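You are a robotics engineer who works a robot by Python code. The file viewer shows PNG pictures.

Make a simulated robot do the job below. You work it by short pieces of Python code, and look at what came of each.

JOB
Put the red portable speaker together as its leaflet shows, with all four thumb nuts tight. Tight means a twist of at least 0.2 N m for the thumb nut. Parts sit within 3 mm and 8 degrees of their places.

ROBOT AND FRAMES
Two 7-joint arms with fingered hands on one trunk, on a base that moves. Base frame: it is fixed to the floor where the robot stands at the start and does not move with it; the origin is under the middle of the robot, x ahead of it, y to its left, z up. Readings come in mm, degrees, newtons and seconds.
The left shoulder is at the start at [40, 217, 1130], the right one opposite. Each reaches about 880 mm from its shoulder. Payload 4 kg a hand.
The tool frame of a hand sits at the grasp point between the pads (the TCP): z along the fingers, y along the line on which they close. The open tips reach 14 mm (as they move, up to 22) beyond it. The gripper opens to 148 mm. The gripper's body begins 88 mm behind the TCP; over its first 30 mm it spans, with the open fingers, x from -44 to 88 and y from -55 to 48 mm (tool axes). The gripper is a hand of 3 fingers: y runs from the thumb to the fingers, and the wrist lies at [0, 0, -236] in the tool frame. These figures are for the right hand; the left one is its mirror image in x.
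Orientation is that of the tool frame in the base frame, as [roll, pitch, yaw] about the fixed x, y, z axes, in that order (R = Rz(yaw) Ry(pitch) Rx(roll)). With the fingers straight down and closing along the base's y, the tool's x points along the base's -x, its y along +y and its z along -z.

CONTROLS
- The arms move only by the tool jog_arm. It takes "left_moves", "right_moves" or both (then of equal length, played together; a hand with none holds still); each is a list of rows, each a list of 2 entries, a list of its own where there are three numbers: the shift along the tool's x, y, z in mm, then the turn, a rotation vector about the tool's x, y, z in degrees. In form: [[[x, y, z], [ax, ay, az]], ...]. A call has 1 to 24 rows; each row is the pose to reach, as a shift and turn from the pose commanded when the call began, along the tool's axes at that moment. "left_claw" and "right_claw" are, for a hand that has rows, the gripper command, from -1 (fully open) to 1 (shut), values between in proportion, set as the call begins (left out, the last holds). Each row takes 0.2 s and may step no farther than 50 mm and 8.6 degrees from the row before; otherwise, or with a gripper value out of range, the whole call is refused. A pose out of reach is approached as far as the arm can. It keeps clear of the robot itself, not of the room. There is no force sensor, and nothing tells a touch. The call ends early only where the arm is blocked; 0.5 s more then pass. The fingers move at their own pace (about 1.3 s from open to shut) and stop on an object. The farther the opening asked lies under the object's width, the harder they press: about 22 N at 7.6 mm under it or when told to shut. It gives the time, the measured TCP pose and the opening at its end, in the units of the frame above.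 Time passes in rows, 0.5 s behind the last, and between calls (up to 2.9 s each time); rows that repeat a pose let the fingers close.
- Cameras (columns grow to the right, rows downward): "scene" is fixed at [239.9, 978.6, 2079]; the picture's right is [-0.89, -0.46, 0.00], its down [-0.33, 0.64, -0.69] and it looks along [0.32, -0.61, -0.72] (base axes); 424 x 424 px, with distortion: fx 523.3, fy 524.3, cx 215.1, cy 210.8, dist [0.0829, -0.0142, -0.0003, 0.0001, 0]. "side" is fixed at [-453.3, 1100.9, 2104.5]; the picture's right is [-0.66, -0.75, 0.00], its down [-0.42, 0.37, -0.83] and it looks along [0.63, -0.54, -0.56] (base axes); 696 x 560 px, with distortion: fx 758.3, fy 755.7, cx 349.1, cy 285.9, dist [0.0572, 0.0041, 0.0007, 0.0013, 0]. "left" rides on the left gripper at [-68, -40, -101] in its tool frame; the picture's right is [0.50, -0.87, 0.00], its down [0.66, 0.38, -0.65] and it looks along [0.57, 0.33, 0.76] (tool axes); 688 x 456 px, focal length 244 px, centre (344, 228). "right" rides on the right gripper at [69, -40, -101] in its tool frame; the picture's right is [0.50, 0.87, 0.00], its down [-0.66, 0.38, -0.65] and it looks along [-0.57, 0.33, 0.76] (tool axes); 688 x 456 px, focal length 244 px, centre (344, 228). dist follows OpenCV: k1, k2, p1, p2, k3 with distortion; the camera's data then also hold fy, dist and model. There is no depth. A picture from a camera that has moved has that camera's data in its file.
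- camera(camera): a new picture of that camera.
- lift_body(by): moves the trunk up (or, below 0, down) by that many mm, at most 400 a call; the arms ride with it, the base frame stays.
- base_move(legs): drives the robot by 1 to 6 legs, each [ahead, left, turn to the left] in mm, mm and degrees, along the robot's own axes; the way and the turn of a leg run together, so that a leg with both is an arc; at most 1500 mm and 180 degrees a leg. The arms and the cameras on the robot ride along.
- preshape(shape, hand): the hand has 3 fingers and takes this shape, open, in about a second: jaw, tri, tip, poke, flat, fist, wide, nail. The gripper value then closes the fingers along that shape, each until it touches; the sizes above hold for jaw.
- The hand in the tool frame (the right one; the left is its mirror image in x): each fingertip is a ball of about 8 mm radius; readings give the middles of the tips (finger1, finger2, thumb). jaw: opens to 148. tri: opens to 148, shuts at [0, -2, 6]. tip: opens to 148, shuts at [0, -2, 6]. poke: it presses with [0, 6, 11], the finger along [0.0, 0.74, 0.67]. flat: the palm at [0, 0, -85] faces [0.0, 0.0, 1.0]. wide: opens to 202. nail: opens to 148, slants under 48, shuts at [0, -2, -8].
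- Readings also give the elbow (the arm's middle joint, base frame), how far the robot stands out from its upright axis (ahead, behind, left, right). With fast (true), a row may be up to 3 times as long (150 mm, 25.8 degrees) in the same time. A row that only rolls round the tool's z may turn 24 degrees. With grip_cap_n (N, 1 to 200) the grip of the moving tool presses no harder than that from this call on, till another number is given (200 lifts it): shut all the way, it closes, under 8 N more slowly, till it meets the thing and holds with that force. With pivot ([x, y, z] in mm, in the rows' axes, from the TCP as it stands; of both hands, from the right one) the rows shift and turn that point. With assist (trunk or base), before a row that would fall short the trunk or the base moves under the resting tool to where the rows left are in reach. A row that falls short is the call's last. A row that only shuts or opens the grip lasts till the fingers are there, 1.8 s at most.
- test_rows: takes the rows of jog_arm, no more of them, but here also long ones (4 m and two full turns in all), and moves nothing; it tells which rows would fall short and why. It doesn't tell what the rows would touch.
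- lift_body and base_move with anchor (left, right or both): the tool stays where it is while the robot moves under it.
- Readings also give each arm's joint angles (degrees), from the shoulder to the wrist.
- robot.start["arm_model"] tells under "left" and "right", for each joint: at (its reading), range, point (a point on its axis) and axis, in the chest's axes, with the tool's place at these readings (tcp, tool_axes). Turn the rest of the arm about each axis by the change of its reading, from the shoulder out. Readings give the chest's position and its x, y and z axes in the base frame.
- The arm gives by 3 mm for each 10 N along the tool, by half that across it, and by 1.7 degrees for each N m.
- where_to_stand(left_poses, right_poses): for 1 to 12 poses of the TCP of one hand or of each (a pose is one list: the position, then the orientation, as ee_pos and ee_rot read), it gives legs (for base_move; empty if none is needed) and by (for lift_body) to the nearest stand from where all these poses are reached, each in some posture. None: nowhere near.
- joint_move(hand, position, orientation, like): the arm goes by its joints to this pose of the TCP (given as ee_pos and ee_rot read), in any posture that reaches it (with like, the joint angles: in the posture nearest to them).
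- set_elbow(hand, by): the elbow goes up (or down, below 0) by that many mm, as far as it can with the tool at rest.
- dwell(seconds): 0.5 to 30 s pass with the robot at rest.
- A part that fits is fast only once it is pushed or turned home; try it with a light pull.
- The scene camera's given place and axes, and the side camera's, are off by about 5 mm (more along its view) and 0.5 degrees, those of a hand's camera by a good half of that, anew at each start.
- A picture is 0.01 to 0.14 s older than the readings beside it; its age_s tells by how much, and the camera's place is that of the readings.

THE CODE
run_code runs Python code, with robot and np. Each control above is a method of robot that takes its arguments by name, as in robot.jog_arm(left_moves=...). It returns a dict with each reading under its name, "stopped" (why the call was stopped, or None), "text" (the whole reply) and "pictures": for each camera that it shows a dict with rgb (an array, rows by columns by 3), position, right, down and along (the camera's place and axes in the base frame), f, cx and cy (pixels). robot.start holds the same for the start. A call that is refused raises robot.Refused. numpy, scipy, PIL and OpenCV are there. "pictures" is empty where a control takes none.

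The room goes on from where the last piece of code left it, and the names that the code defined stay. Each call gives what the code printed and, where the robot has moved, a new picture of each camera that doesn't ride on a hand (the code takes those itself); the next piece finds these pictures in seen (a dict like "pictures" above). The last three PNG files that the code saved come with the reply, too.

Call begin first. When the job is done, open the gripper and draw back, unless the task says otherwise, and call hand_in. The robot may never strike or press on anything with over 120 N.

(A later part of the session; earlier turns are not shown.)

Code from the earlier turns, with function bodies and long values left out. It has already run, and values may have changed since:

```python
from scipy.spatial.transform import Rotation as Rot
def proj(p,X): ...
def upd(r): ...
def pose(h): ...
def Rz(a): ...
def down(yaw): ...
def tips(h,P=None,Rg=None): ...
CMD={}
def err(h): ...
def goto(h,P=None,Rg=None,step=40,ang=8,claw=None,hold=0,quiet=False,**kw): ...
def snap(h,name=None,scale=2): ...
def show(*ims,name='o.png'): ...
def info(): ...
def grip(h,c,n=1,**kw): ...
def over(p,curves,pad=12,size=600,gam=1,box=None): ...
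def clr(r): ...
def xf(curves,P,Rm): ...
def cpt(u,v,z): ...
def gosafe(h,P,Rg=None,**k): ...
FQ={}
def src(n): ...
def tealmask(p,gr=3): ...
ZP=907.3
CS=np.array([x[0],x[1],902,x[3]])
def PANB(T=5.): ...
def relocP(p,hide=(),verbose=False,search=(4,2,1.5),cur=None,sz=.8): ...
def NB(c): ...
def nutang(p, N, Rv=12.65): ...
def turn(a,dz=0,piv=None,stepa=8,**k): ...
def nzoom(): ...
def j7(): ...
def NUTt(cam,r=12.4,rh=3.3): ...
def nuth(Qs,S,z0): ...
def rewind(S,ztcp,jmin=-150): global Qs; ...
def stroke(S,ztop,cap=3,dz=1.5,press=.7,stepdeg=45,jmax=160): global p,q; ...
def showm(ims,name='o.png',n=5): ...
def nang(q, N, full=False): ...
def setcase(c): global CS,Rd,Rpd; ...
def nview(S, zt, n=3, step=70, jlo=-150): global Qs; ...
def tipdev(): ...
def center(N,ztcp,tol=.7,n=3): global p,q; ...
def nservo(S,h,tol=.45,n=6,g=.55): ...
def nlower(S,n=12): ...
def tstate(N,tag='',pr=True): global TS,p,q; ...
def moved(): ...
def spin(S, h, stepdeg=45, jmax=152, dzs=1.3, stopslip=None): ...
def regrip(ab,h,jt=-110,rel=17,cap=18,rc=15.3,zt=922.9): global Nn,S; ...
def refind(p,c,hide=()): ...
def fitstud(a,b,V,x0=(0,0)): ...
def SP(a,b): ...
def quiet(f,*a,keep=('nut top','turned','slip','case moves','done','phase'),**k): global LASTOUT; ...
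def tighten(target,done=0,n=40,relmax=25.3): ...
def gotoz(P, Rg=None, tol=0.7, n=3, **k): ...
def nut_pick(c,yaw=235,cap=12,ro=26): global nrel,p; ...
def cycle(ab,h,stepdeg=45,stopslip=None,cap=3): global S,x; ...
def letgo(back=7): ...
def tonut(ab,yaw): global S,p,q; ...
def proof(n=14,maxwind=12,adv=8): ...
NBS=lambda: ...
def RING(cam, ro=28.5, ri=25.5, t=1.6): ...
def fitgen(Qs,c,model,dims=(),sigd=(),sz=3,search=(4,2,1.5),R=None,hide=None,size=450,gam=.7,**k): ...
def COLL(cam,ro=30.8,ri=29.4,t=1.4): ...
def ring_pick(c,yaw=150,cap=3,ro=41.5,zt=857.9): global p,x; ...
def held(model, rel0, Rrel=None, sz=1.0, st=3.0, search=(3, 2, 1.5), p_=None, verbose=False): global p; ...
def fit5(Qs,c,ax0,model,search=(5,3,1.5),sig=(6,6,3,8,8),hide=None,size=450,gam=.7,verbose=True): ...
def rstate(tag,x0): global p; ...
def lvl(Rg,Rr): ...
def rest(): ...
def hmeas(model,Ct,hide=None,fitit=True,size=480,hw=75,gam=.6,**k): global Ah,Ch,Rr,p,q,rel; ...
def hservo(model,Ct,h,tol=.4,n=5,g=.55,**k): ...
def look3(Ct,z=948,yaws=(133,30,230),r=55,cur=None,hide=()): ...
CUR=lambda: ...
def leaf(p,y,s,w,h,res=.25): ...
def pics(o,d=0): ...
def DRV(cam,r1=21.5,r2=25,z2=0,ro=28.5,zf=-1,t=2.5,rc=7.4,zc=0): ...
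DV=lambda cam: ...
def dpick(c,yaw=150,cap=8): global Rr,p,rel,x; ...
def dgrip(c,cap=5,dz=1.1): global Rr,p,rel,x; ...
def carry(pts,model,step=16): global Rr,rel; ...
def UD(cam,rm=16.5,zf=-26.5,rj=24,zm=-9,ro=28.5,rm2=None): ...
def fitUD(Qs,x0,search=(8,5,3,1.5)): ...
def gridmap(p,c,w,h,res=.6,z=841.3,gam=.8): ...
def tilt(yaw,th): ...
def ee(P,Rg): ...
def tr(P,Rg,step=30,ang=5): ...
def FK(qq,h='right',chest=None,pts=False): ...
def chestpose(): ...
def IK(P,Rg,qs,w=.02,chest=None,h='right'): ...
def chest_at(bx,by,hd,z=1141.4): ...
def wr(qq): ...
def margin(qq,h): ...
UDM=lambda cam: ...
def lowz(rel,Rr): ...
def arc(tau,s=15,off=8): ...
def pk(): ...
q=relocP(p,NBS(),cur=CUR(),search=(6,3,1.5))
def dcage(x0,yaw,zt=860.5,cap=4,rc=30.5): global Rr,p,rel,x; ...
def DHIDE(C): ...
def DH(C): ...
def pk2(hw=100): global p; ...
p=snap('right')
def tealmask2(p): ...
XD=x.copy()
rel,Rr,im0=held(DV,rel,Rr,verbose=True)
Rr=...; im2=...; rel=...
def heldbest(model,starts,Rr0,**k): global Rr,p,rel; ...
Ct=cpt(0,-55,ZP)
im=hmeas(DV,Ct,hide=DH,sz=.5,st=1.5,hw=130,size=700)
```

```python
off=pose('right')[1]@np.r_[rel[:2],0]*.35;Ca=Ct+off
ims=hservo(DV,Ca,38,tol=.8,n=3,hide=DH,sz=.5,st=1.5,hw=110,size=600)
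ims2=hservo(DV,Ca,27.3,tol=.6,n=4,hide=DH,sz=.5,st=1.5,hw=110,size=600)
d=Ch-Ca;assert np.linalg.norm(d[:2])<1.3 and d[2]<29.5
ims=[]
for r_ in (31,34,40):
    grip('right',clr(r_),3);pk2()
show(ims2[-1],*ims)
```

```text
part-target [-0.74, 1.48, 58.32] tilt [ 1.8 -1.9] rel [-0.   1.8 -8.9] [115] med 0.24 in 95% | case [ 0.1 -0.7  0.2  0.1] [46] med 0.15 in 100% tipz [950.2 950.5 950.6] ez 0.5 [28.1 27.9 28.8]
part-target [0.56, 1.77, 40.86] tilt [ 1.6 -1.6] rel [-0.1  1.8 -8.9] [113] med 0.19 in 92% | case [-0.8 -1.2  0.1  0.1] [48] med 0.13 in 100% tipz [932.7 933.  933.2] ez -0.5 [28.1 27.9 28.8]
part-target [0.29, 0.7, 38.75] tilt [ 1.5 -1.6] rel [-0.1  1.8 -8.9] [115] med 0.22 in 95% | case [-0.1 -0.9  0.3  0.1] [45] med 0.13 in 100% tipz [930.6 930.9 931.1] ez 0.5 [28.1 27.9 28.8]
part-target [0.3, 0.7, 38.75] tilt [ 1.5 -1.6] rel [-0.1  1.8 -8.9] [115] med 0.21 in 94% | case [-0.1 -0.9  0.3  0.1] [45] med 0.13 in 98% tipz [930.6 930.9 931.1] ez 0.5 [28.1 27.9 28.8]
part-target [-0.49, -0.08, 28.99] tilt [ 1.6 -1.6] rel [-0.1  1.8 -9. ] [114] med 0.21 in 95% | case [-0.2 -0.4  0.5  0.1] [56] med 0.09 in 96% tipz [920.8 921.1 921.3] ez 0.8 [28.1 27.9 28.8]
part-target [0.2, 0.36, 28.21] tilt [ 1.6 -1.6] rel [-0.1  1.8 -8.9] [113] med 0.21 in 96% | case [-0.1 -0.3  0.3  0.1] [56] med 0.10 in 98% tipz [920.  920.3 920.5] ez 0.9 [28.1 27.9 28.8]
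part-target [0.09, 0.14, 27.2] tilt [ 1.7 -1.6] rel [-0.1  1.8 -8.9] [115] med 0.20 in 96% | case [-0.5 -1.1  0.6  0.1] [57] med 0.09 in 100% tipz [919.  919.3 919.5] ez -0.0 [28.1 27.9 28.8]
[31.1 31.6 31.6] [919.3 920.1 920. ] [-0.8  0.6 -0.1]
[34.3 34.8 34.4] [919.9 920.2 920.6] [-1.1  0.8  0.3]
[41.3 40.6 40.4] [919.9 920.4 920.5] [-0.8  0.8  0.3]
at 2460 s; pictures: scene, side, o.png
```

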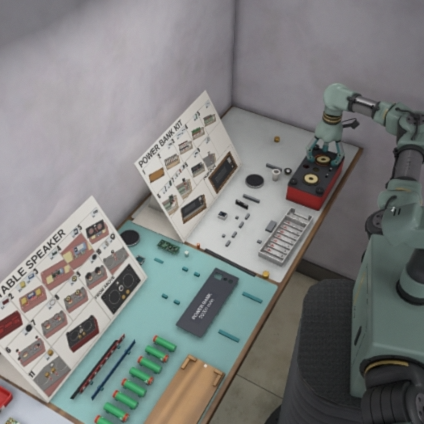

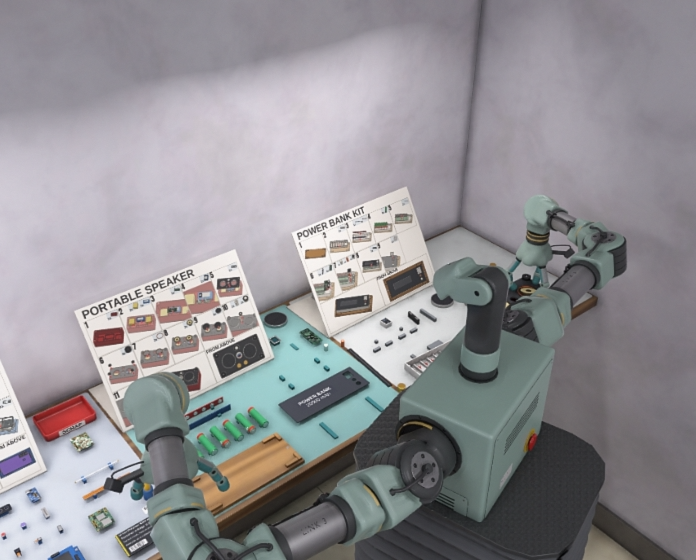

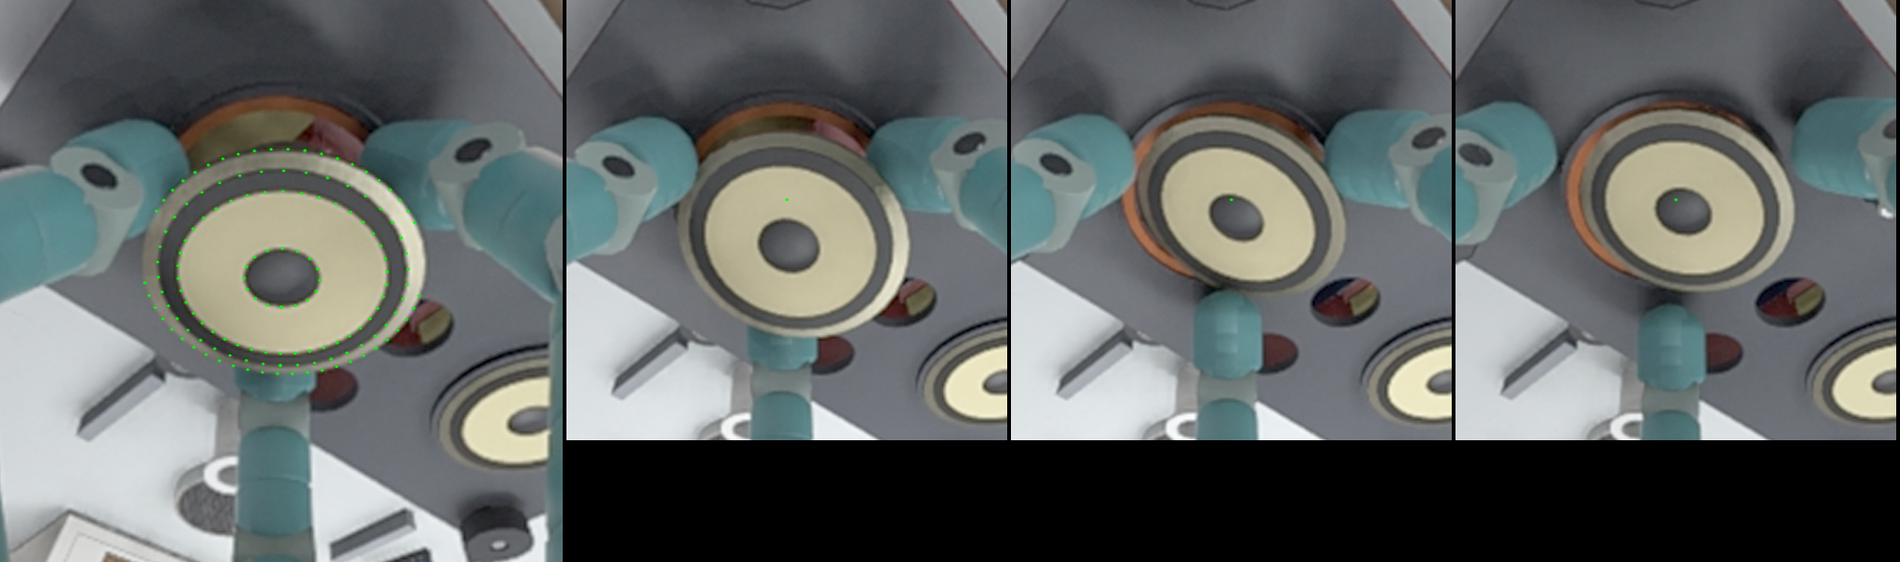

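```python
goto('right',CMD['right'][0]+[0,0,28],step=8)
def views(Ct,yaws,z=950,r=58):
    Rs=[]
    for yw in yaws:
        gosafe('right',[Ct[0],Ct[1],z],down(yw),claw=clr(r));v=relocP(snap('right'),NBS(),cur=CUR());print(v['case'],FQ['txt'].split(' n ')[1]);Rs.append(v)
    return Rs
Rs=views(Ct,(13,-70,-150,85))
best=None
for ax0 in ([10,0],[14,8],[14,-8]):
    x,ims=fit5(Rs,Ct+[-1,3,6],ax0,DV,search=(6,3,1.5),size=470)
    if best is None or FQ['in']>best[0]: best=(FQ['in'],x,ims)
x=best[1];print(x[:3]-Ct,x[3:]);show(*[over(q,[np.array([Ct])],box=(*proj(q,Ct),75),size=470,gam=.6) for q in Rs]);show(*best[2],name='b.png')
```

```text
[ 540.6 -349.9  908.    -0.5] [76] med 0.20 in 100%
[ 541.3 -349.3  907.1   -0.6] [62] med 0.13 in 94%
[ 541.5 -349.   907.1   -0.5] [65] med 0.11 in 100%
[ 541.5 -348.7  907.7   -0.5] [75] med 0.10 in 100%
fit [539.15, -402.74, 915.53, 7.61, 9.39] n [139, 140, 140, 140] med 0.27 in 93%
fit [539.14, -402.75, 915.46, 7.88, 9.61] n [134, 130, 135, 140] med 0.23 in 95%
fit [539.1, -402.71, 915.3, 8.85, 7.58] n [110, 119, 120, 131] med 0.25 in 90%
[-1.6  1.4  8.2] [7.9 9.6]
at 2474 s; pictures: scene, side, o.png, b.png
```

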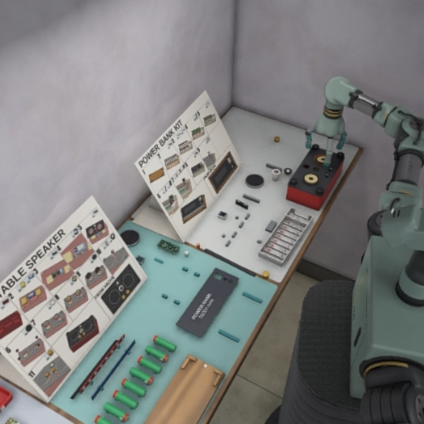

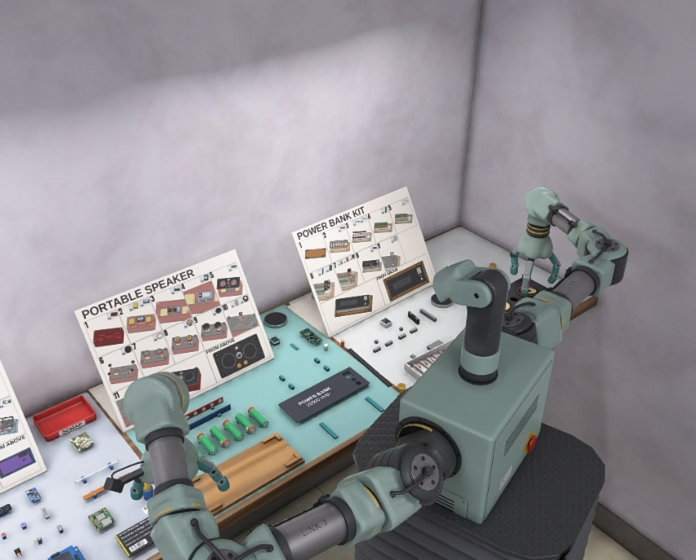

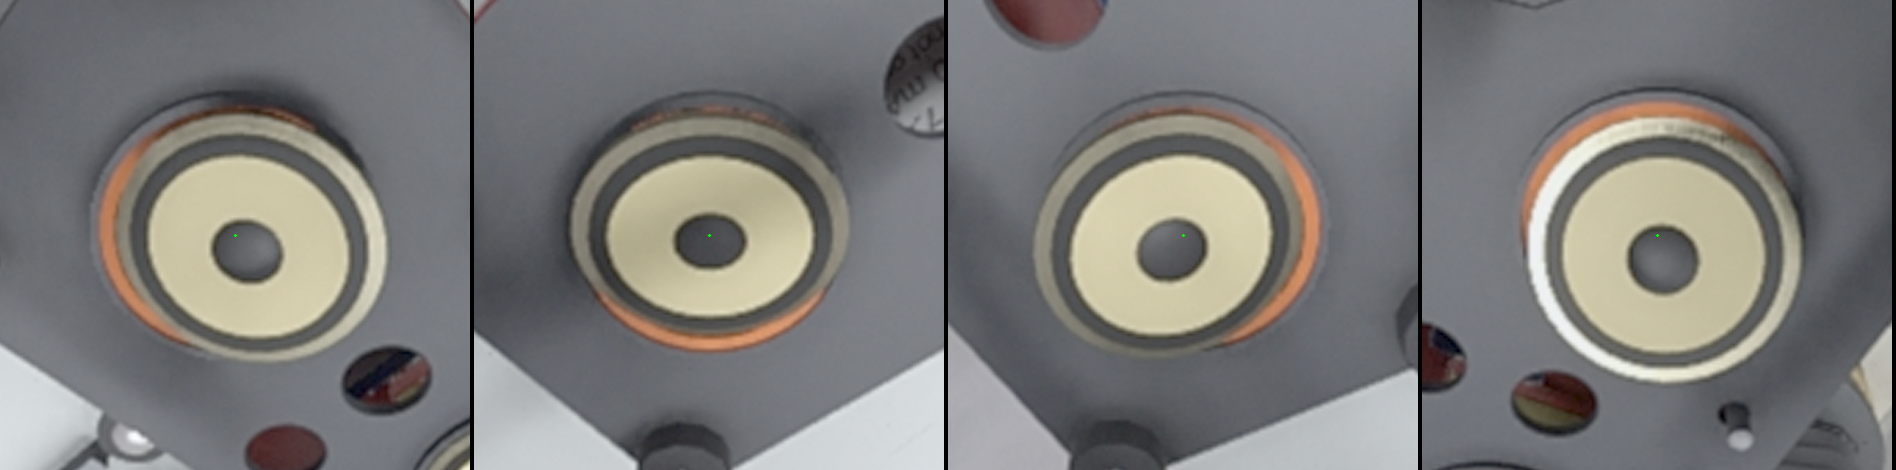

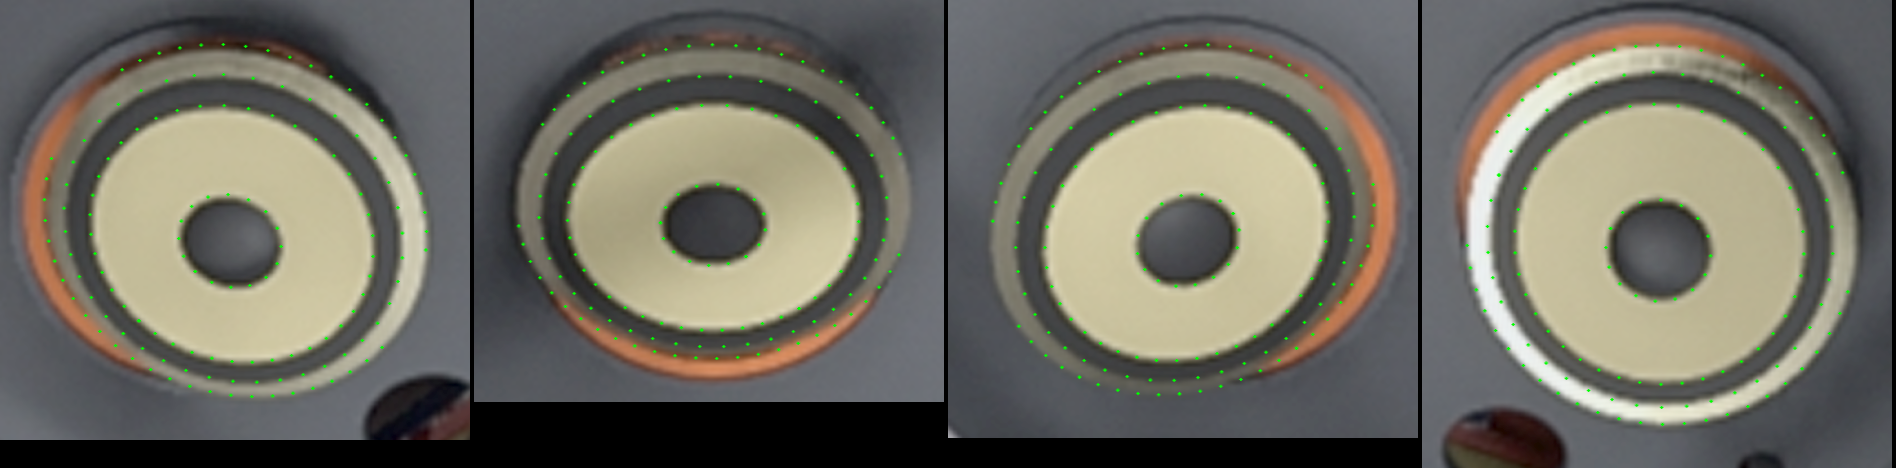

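```python
XT=x.copy();e=np.array([np.cos(np.radians(141)),np.sin(np.radians(141)),0])
gosafe('right',[Ct[0],Ct[1],945],down(-9),claw=clr(26.5));grip('right',clr(26.5),2)
def dm(size=470):
    global x,q,p
    p=snap('right');tealmask(p);q=relocP(p,NBS(),cur=CUR());t=FQ['txt'].split(' n ')[1];x,im=fit5([q],x[:3],x[3:5],DV,search=(4,2,1.5),sig=(3,3,1.5,5,5),verbose=False,size=size)
    T=tips('right',*q['T'])-Ct;print('drv',x[:3]-Ct,x[3:5],FQ['in'],'| case',q['case']-[CS[0],CS[1],ZP,CS[3]],t,'| tip0',round(T[0]@e,1),T[:,2],'err',err('right')[0]);return over(q,[np.array([Ct])],box=(*proj(q,Ct+[0,0,5]),90),size=size,gam=.6)
ims=[dm()]
gotoz([Ct[0],Ct[1],936],step=4);ims.append(dm())
goto('right',CMD['right'][0]+[0,0,-3],step=1.5);ims.append(dm());show(*ims)
```

```text
drv [-1.6  1.5  7.9] [7.  9.2] 95.0 | case [ 0.3  0.2 -0.5  0. ] [58] med 0.13 in 100% | tip0 27.6 [31.8 33.2 32.1] err [-0.7 -1.3 -0.4]
drv [-1.6  1.5  8. ] [6.8 9.1] 96.0 | case [ 0.9  0.1 -0.5  0. ] [59] med 0.12 in 100% | tip0 27.1 [22.1 23.6 22.5] err [-0.2 -0.2  0.6]
drv [-1.5  1.6  8.3] [7.  9.3] 93.0 | case [ 1.1  0.4 -0.8 -0. ] [60] med 0.12 in 100% | tip0 26.4 [21.6 21.4 20.4] err [-0.8 -0.1  1.7]
at 2481 s; pictures: scene, side, o.png
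```

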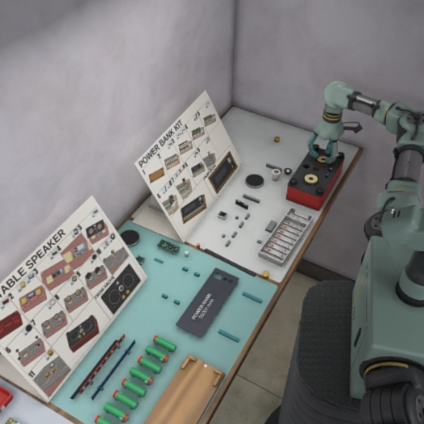

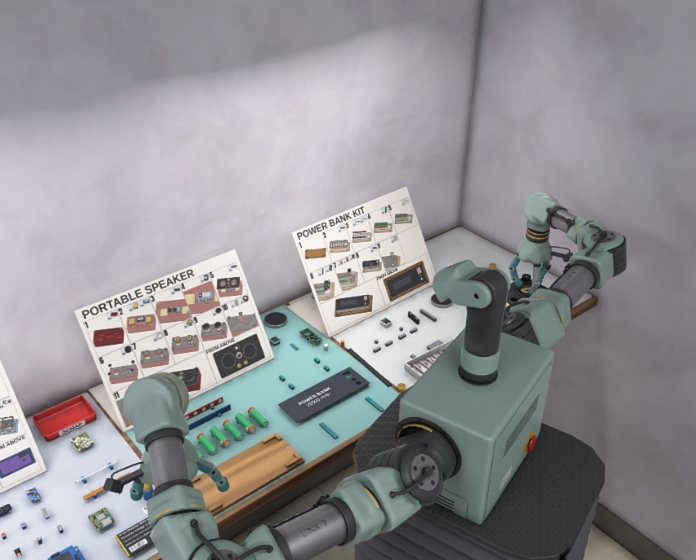

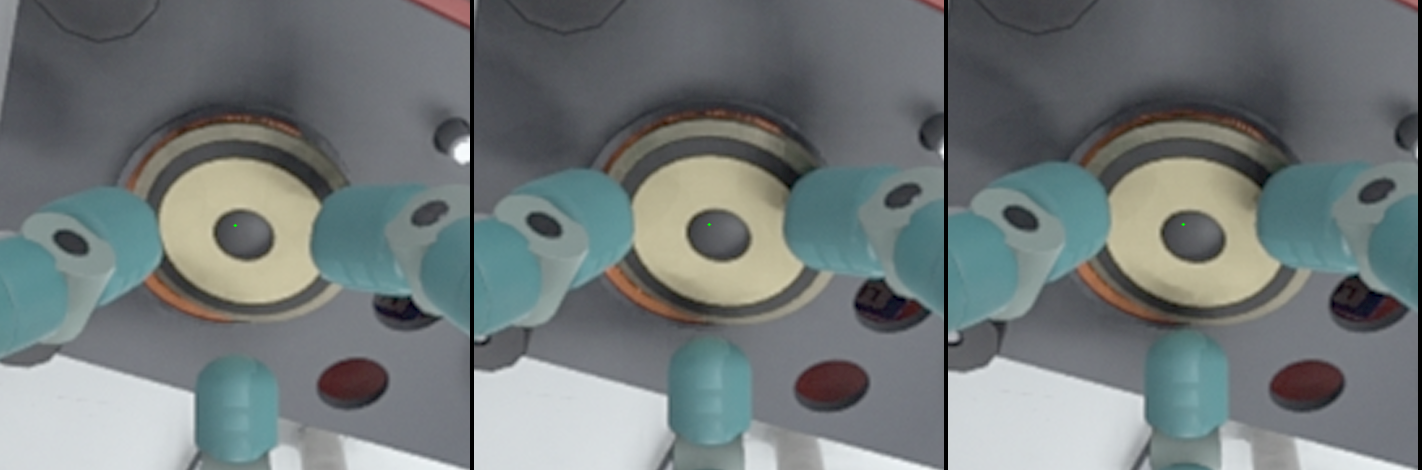

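```python
ims=[]
for d in ([0.8,-1],[1.5,-.7],[1.5,-.7],[1,-.7]):
    goto('right',CMD['right'][0]+e*d[0]+[0,0,d[1]],quiet=True);ims.append(dm())
    if np.hypot(x[3],x[4])<7: break
show(*ims)
```

```text
drv [-1.5  1.7  8.2] [7.1 9.2] 94.0 | case [1.4 0.5 0.  0. ] [59] med 0.10 in 100% | tip0 25.6 [21.1 21.3 20.7] err [ 0.8 -0.3  2.8]
drv [-1.7  2.1  8.3] [7. 9.] 93.0 | case [ 1.5  0.8  0.1 -0. ] [60] med 0.12 in 100% | tip0 26.2 [21.  21.2 20.6] err [ 1.5 -1.   3.4]
drv [-1.9  2.7  8.3] [6.8 8.5] 95.0 | case [0.4 0.6 0.1 0. ] [61] med 0.13 in 100% | tip0 26.5 [21.3 21.4 20.8] err [ 1.  -0.7  4.2]
drv [-2.1  2.9  8.7] [5.7 7.4] 92.0 | case [ 0.2  0.3 -0.6  0. ] [59] med 0.11 in 100% | tip0 27.5 [21.5 21.5 20.9] err [ 0.5 -1.2  4.7]
at 2484 s; pictures: scene, side, o.png
```

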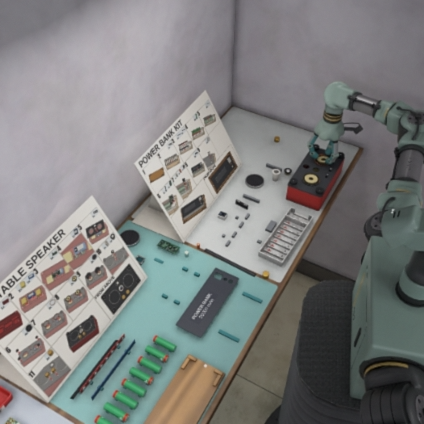

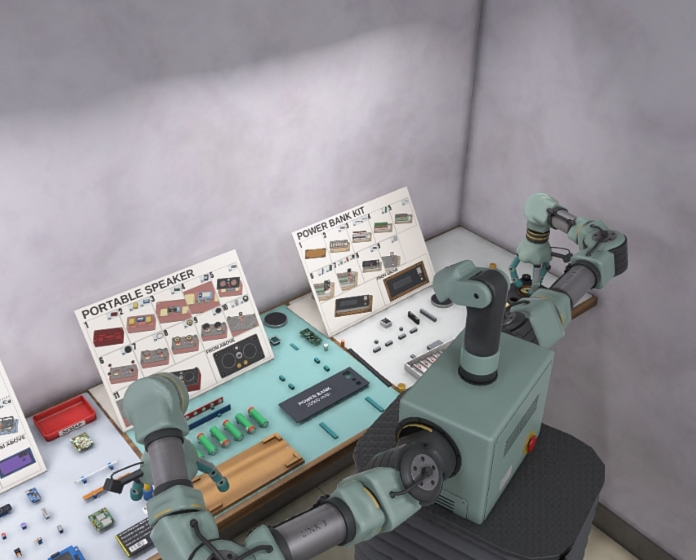

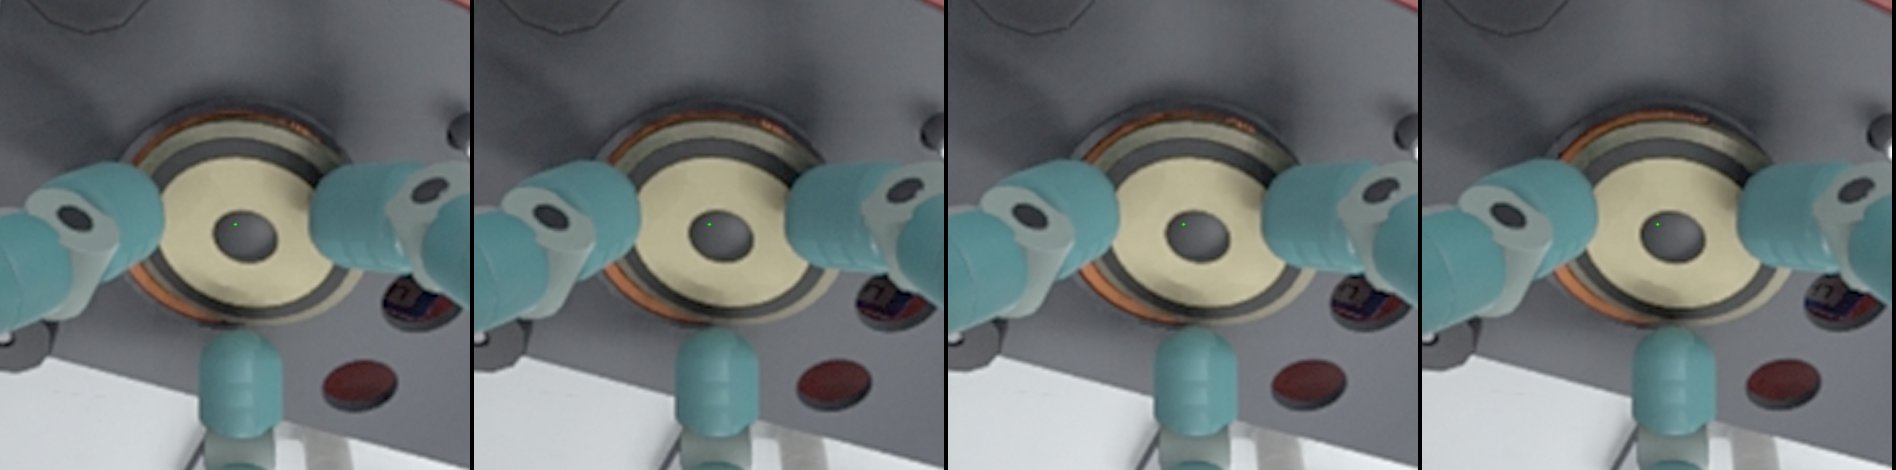

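```python
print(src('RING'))
ims=[]
for d in ([1,0],[1,0],[1,0]):
    goto('right',CMD['right'][0]+e*d[0]+[0,0,d[1]],quiet=True);ims.append(dm(600))
    if np.hypot(x[3],x[4])<4.5: break
show(*ims)
```

```text
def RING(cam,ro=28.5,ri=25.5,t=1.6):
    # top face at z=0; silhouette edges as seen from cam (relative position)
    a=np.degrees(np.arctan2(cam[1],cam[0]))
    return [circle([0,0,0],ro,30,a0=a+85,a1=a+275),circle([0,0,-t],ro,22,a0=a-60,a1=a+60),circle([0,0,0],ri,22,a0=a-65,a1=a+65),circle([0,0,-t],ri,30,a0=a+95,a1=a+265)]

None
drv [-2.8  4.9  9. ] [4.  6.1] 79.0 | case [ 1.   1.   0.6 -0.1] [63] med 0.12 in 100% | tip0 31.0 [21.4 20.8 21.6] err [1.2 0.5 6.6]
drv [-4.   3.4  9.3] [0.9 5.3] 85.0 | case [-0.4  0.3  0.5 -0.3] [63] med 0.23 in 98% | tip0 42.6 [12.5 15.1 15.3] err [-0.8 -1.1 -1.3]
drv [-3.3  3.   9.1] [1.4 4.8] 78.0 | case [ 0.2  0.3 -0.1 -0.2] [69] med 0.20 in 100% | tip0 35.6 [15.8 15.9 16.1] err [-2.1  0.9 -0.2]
at 2486 s; pictures: scene, side, o.png
```

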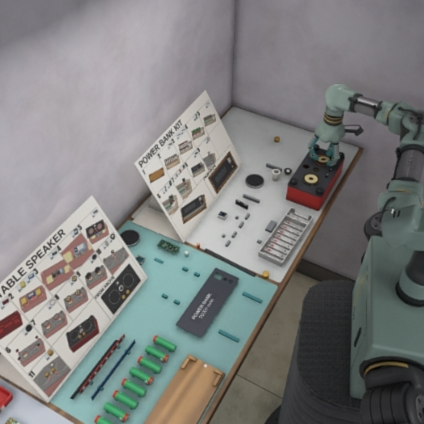

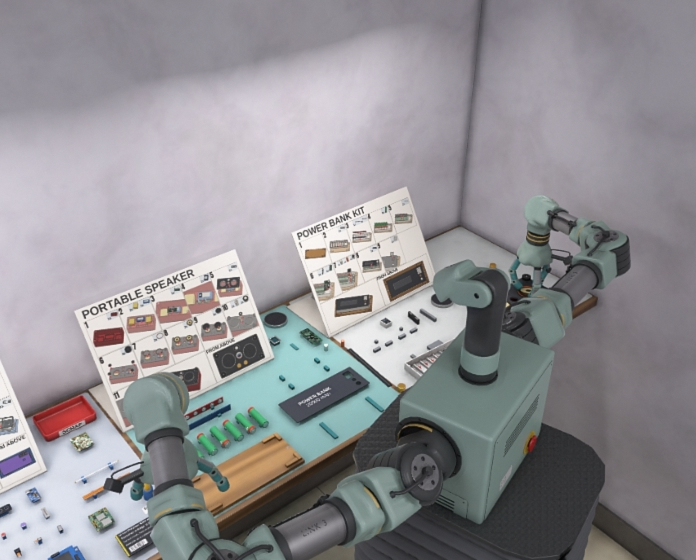

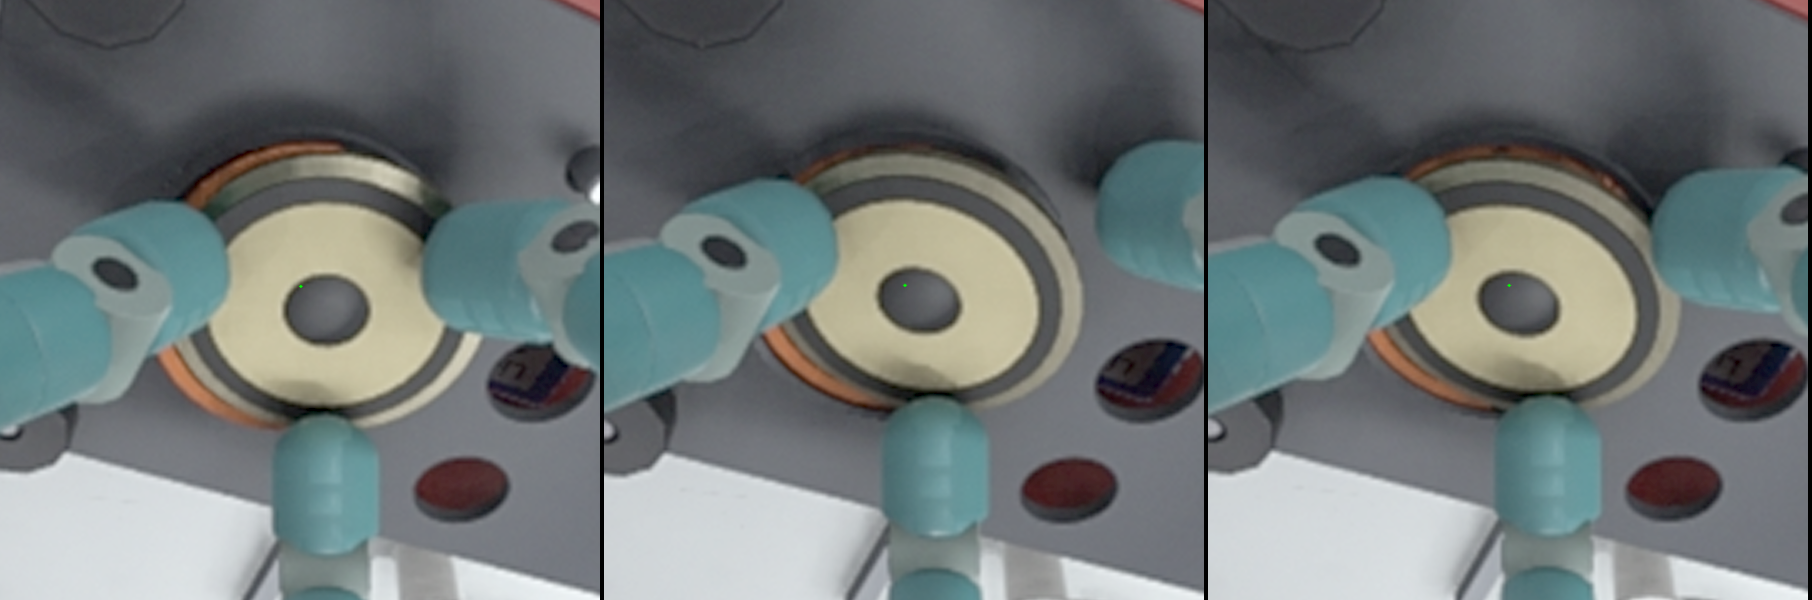

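```python
goto('right',CMD['right'][0]+[0,0,3]+e*3,step=2);goto('right',CMD['right'][0]+[0,0,22],step=6)
Rs=views(Ct,(-9,-70,-150,85))
def fitbest(Rs,starts,model,**k):
    best=None
    for c,ax0 in starts:
        x,ims=fit5(Rs,c,ax0,model,search=(6,3,1.5),size=470,verbose=False,**k);x,ims=fit5(Rs,x[:3],x[3:],model,search=(2,1.5),size=470,verbose=False,**k)
        sc=FQ['in']*sum(map(int,FQ['txt'].split(' n [')[1].split(']')[0].split(',')))
        if best is None or sc>best[0]: best=(sc,x,ims,FQ['txt'])
    print(best[3]);return best[1],best[2]
x,ims=fitbest(Rs,[(Ct+[-2,2,8],a) for a in ([7,9],[0,10],[2,4])],DV);print(x[:3]-Ct,x[3:])
show(*[over(q,[np.array([Ct])],box=(*proj(q,Ct),70),size=470,gam=.6) for q in Rs])
```

```text
[ 541.6 -348.3  907.6   -0.6] [53] med 0.13 in 100%
[ 541.5 -349.1  907.7   -0.7] [61] med 0.09 in 95%
[ 541.9 -349.2  907.3   -0.6] [66] med 0.16 in 98%
[ 541.5 -348.6  907.5   -0.5] [77] med 0.09 in 100%
fit [539.01, -402.81, 915.36, 7.54, 8.95] n [139, 137, 139, 140] med 0.21 in 96%
[-1.7  1.3  8.1] [7.5 8.9]
at 2502 s; pictures: scene, side, o.png
```

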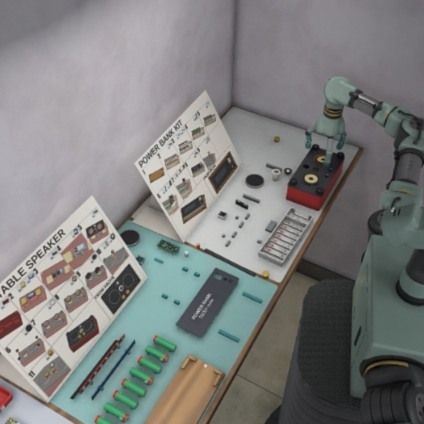

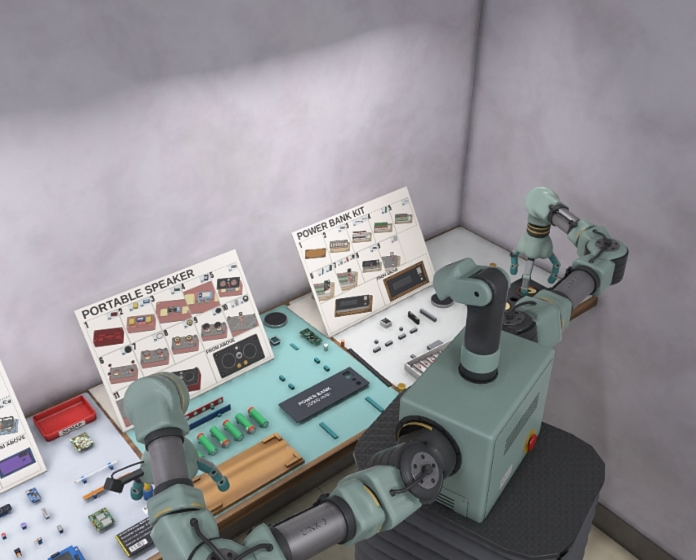

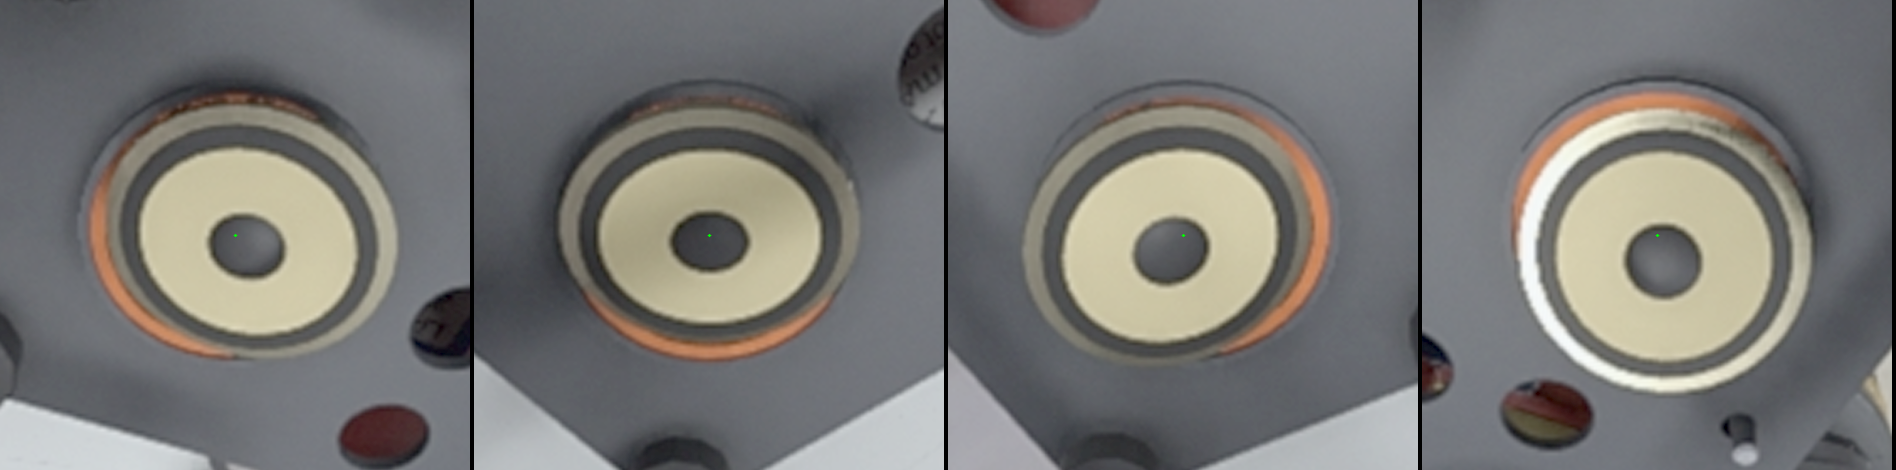

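```python
XT=x.copy();YW=50.
e=np.array([np.cos(np.radians(YW+90)),np.sin(np.radians(YW+90)),0]);ex=np.array([np.cos(np.radians(YW)),np.sin(np.radians(YW)),0])
PC=np.r_[XT[:2],ZP+8.8]+e*4.5
def ppose(pc,th,r=41): Rg=tilt(YW,th);return pc-Rg@np.array([0,r/2,6]),Rg
def dm2(size=470,hw=100,sig=(3,3,1.5,5,5)):
    global x,q,p
    p=snap('right');tealmask(p);q=relocP(p,NBS(),cur=CUR());t=FQ['txt'].split(' n ')[1];x,im=fit5([q],x[:3],x[3:5],DV,search=(4,2,1.5),sig=sig,verbose=False,size=size)
    T=tips('right',*q['T'])-np.r_[x[:2],ZP];print('drv',x[:3]-Ct,x[3:5],FQ['txt'].split(' n ')[1],'| case',q['case']-[CS[0],CS[1],ZP,CS[3]],t,'\n   tips ex',T@ex,'e',T@e,'z',T[:,2],'err',err('right')[0])
    RD=Rot.from_rotvec(np.radians([x[3],x[4],0])).as_matrix()
    return over(q,xf(DV(RD.T@(q['position']-x[:3]))[:1],x[:3],RD),box=(*proj(q,Ct+[0,0,5]),hw),size=size,gam=.6)
P0,Rg=ppose(PC+[0,0,22],18);gosafe('right',P0,Rg,claw=clr(45.5),ang=6);grip('right',clr(45.5),2,grip_cap_n=5)
ims=[dm2()]
dc=q['case'][:3]-[CS[0],CS[1],ZP];dc[2]=0
gotoz(ppose(PC+dc+[0,0,7],18)[0],step=5);ims.append(dm2());show(*ims);info()
```

```text
drv [-1.5  2.3  7. ] [8. 9.] [134] med 0.12 in 99% | case [-0.2 -0.3 -0.2 -0.1] [90] med 0.27 in 98% 
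   tips ex [-40.   39.   -0.5] e [  6.7   7.5 -58.4] z [30.6 31.2 52.2] err [-1.5 -0.6 -0.2]
drv [-1.6  2.4  7.1] [8.1 8.7] [140] med 0.18 in 99% | case [ 0.1 -0.2  0.5  0. ] [77] med 0.27 in 100% 
   tips ex [-40.3  38.7  -0.8] e [  6.8   7.5 -58.3] z [15.5 16.2 37.2] err [ 0.  -0.3  0.2]
left [363.7, 773.5, 1090.1] [179.0, 0.2, -64.4] q [133.9, 77.0, -108.1, 112.8, -125.5, 141.5, -7.5] el [113.4, 840.7, 1223.1] open 147.6
right [548.5, -411.2, 936.1] [-162.0, 0.0, -129.9] q [80.4, 114.7, -85.7, 90.9, 107.9, -83.3, -122.0] el [221.5, -294.1, 1179.6] open 75.4
[146.6, 270.0, 15.9] [438.0, 276.0, 635.0, 829.0] [149.7, 266.1, 1157.3]
at 2507 s; pictures: scene, side, o.png
```

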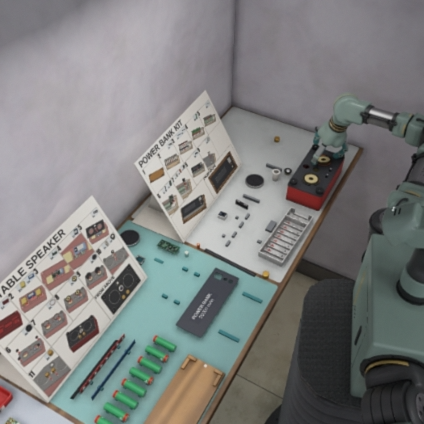

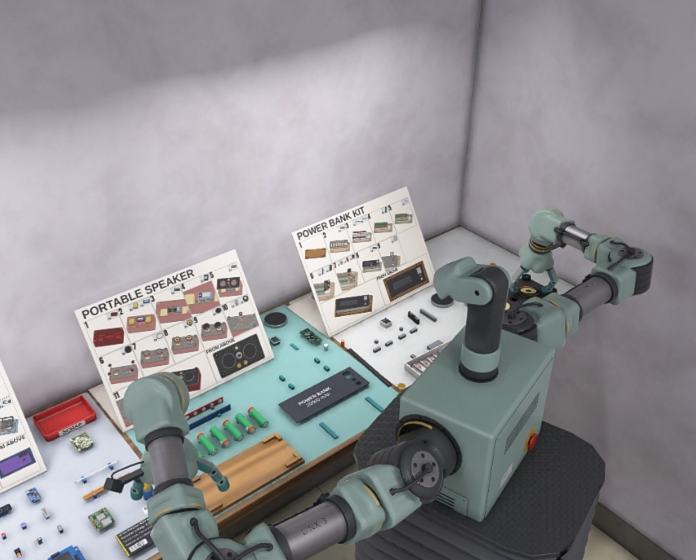

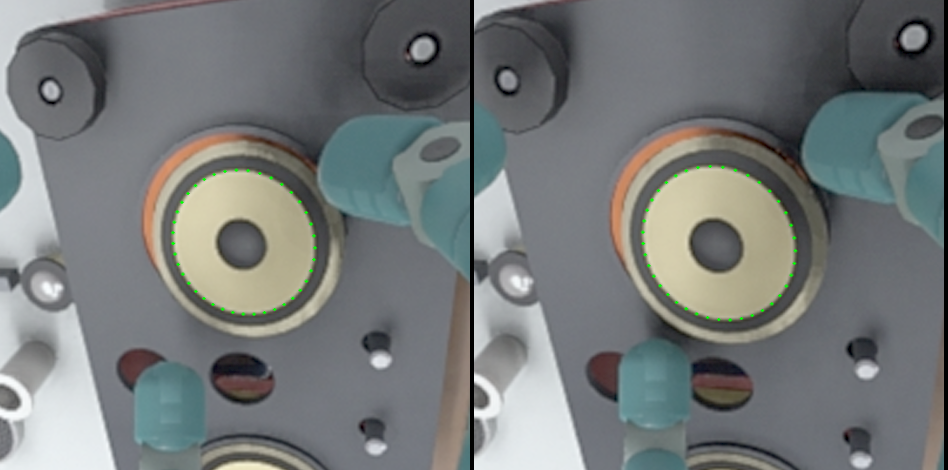

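```python
goto('right',CMD['right'][0]+[0,0,-7.5]-e*.5,step=2.5);ims=[dm2()]
T=tips('right',*q['T'])[:2,2].mean()-ZP;print(T)
if T>8.9: goto('right',CMD['right'][0]+[0,0,8.2-T],quiet=True);ims.append(dm2())
grip('right',clr(37.5),6,grip_cap_n=5);print(tipdev());ims.append(dm2());show(*ims)
```

```text
drv [-1.6  2.3  7. ] [7.9 8.8] [139] med 0.18 in 99% | case [ 0.3 -0.4  0.3 -0. ] [76] med 0.29 in 100% 
   tips ex [-41.   38.9  -0.7] e [  7.6   7.8 -58. ] z [ 9.4  9.6 30.7] err [-0.5  0.3  1.9]
9.514448505208065
drv [-1.6  2.3  7. ] [8.  8.8] [139] med 0.18 in 100% | case [-0.5 -0.4 -0.1  0.1] [76] med 0.26 in 99% 
   tips ex [-41.   38.9  -0.7] e [  8.9   9.1 -56.7] z [ 9.1  9.3 30.3] err [-2.2  0.7  1.6]
(array([-1.2,  0.3, -0.4]), array([39.7, 39. , 38.1]), array([5.6, 5.7, 6.2]))
drv [-1.3  2.3  7.2] [7.3 9.6] [131] med 0.18 in 98% | case [ 0.4 -1.3 -0.2  0.2] [71] med 0.20 in 97% 
   tips ex [-35.6  33.3  -0.2] e [  4.9   5.2 -49.4] z [ 9.3  9.1 26.3] err [-1.9  0.8  1.2]
at 2511 s; pictures: scene, side, o.png
```

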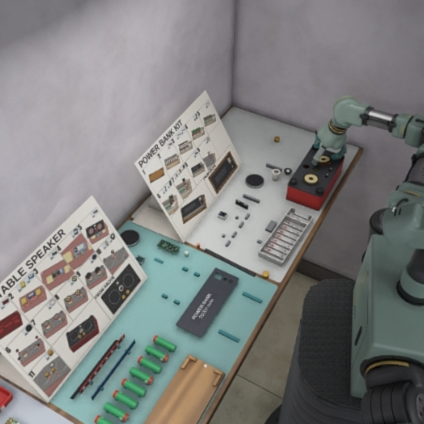

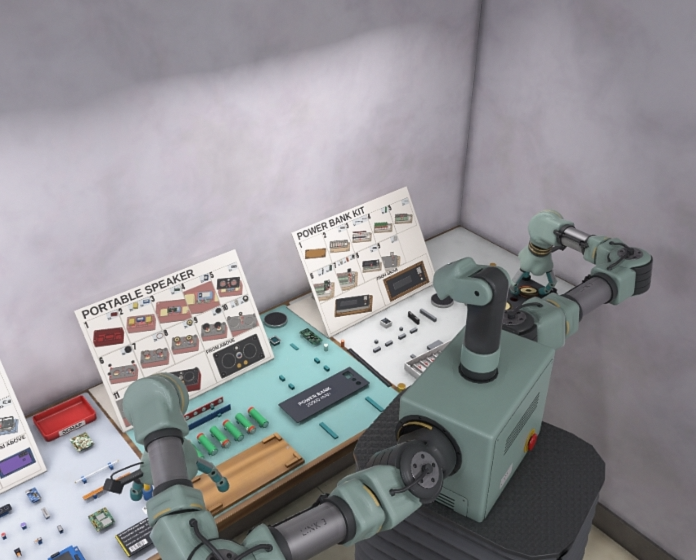

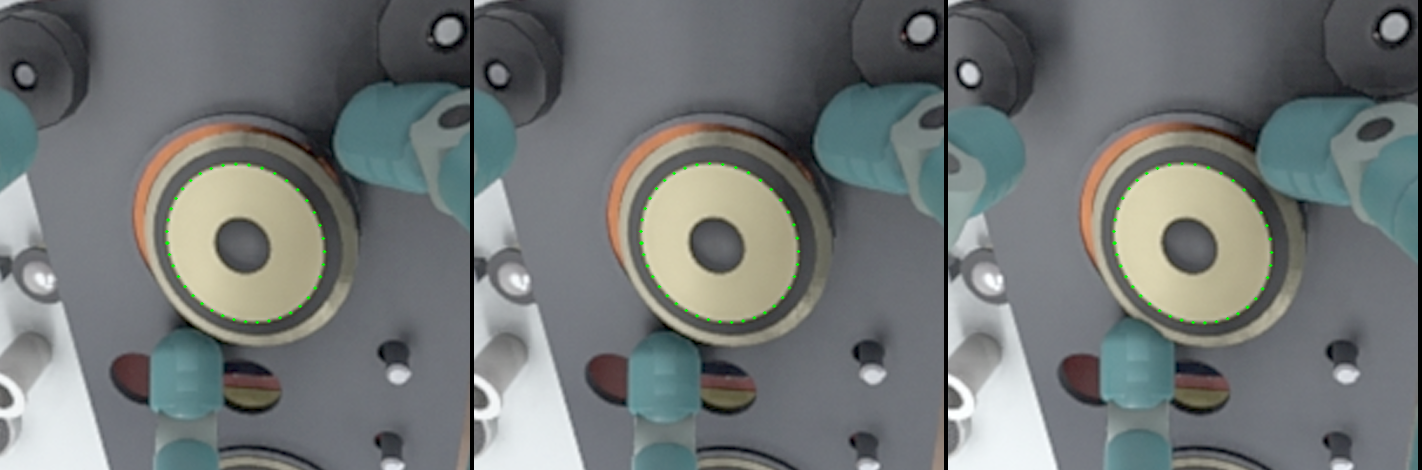

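```python
ims=[]
for d in (3,2.5):
    goto('right',CMD['right'][0]+[0,0,d],step=1.5,quiet=True);x[2]+=1.5;ims.append(dm2(600,sig=(3,3,2.5,5,5)));print(tipdev())
show(*ims)
```

```text
drv [-1.   2.2  8.6] [10.2 11.6] [51] med 0.43 in 73% | case [ 1.  -0.7  0.7  0.1] [65] med 0.18 in 100% 
   tips ex [-35.   31.5  -0.8] e [  5.3   4.5 -50. ] z [ 9.6 10.  27.3] err [-0.2  0.1 -1. ]
(array([ 0.3, -0.2, -0.4]), array([39.2, 37.9, 38.1]), array([5.9, 5.8, 6.2]))
drv [-0.5  3.5  8.6] [ 5.7 12.6] [70] med 0.47 in 73% | case [ 0.6 -0.8  0.5  0.3] [68] med 0.22 in 99% 
   tips ex [-36.   30.5  -1.9] e [  5.1   4.2 -50.3] z [12.7 13.  30.3] err [-0.7  0.2 -0.8]
(array([ 0.3, -0.2, -0.4]), array([39.2, 37.9, 38.1]), array([5.9, 5.8, 6.2]))
at 2514 s; pictures: scene, side, o.png
```

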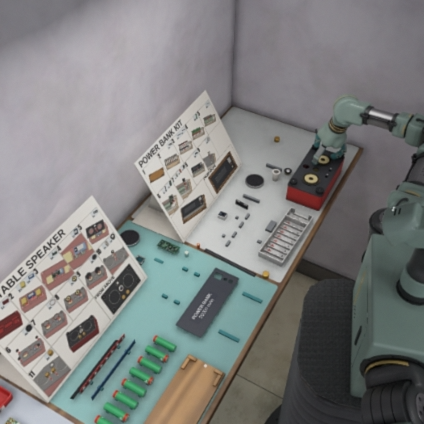

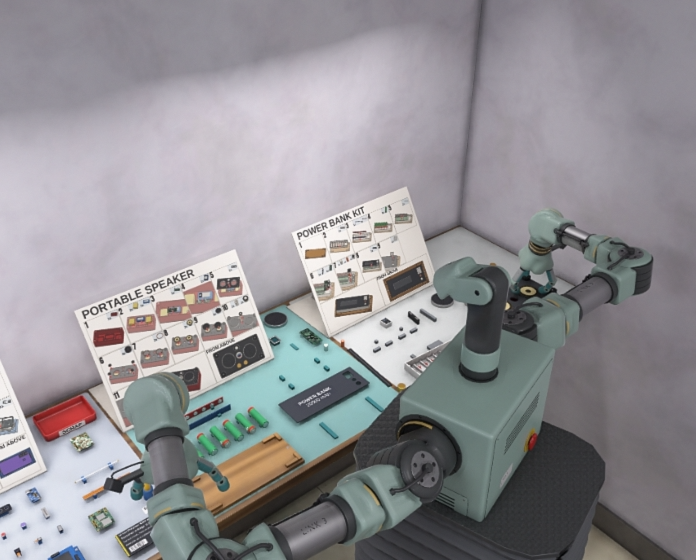

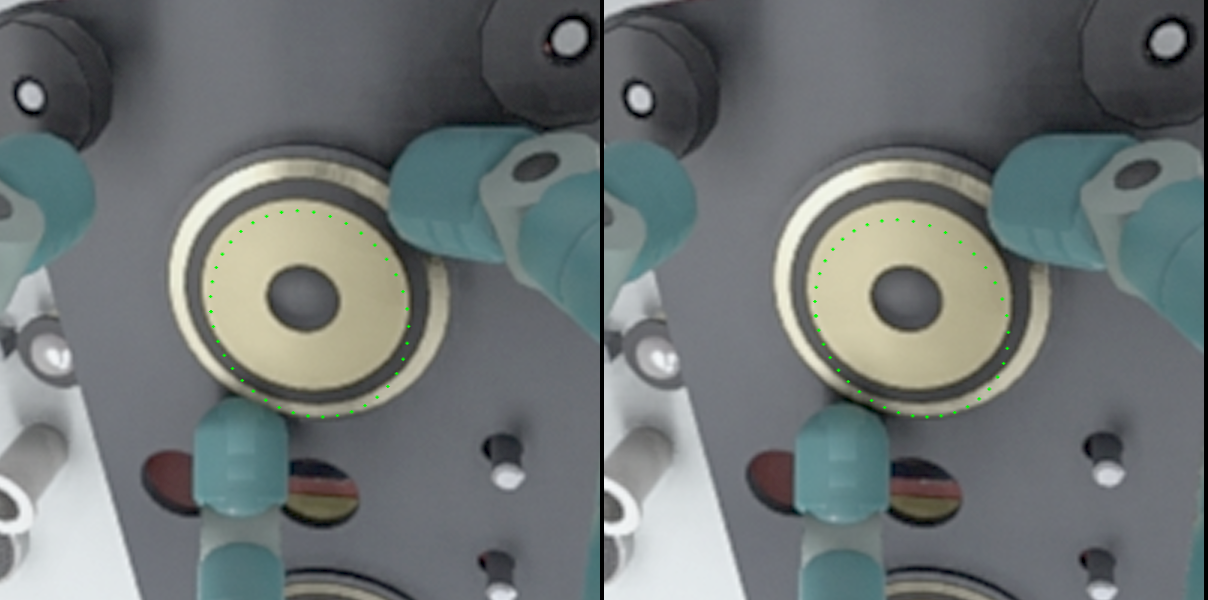

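```python
goto('right',CMD['right'][0]+[0,0,25],step=6)
Rs=views(Ct,(50,-50,-150))
x,ims=fitbest(Rs,[(Ct+[0,0,5.4],[0,0]),(Ct+[-1,1,7],[3,4])],DV);print(x[:3]-Ct,x[3:]);show(*ims)
```

```text
[ 542.  -349.5  908.1   -0.2] [87] med 0.20 in 95%
[ 542.2 -348.8  907.4   -0.4] [65] med 0.10 in 100%
[ 541.8 -348.6  907.2   -0.5] [65] med 0.10 in 97%
fit [540.37, -404.32, 912.62, -0.24, 0.45] n [140, 140, 139] med 0.18 in 95%
[-0.3 -0.2  5.3] [-0.2  0.5]
at 2522 s; pictures: scene, side, o.png
```

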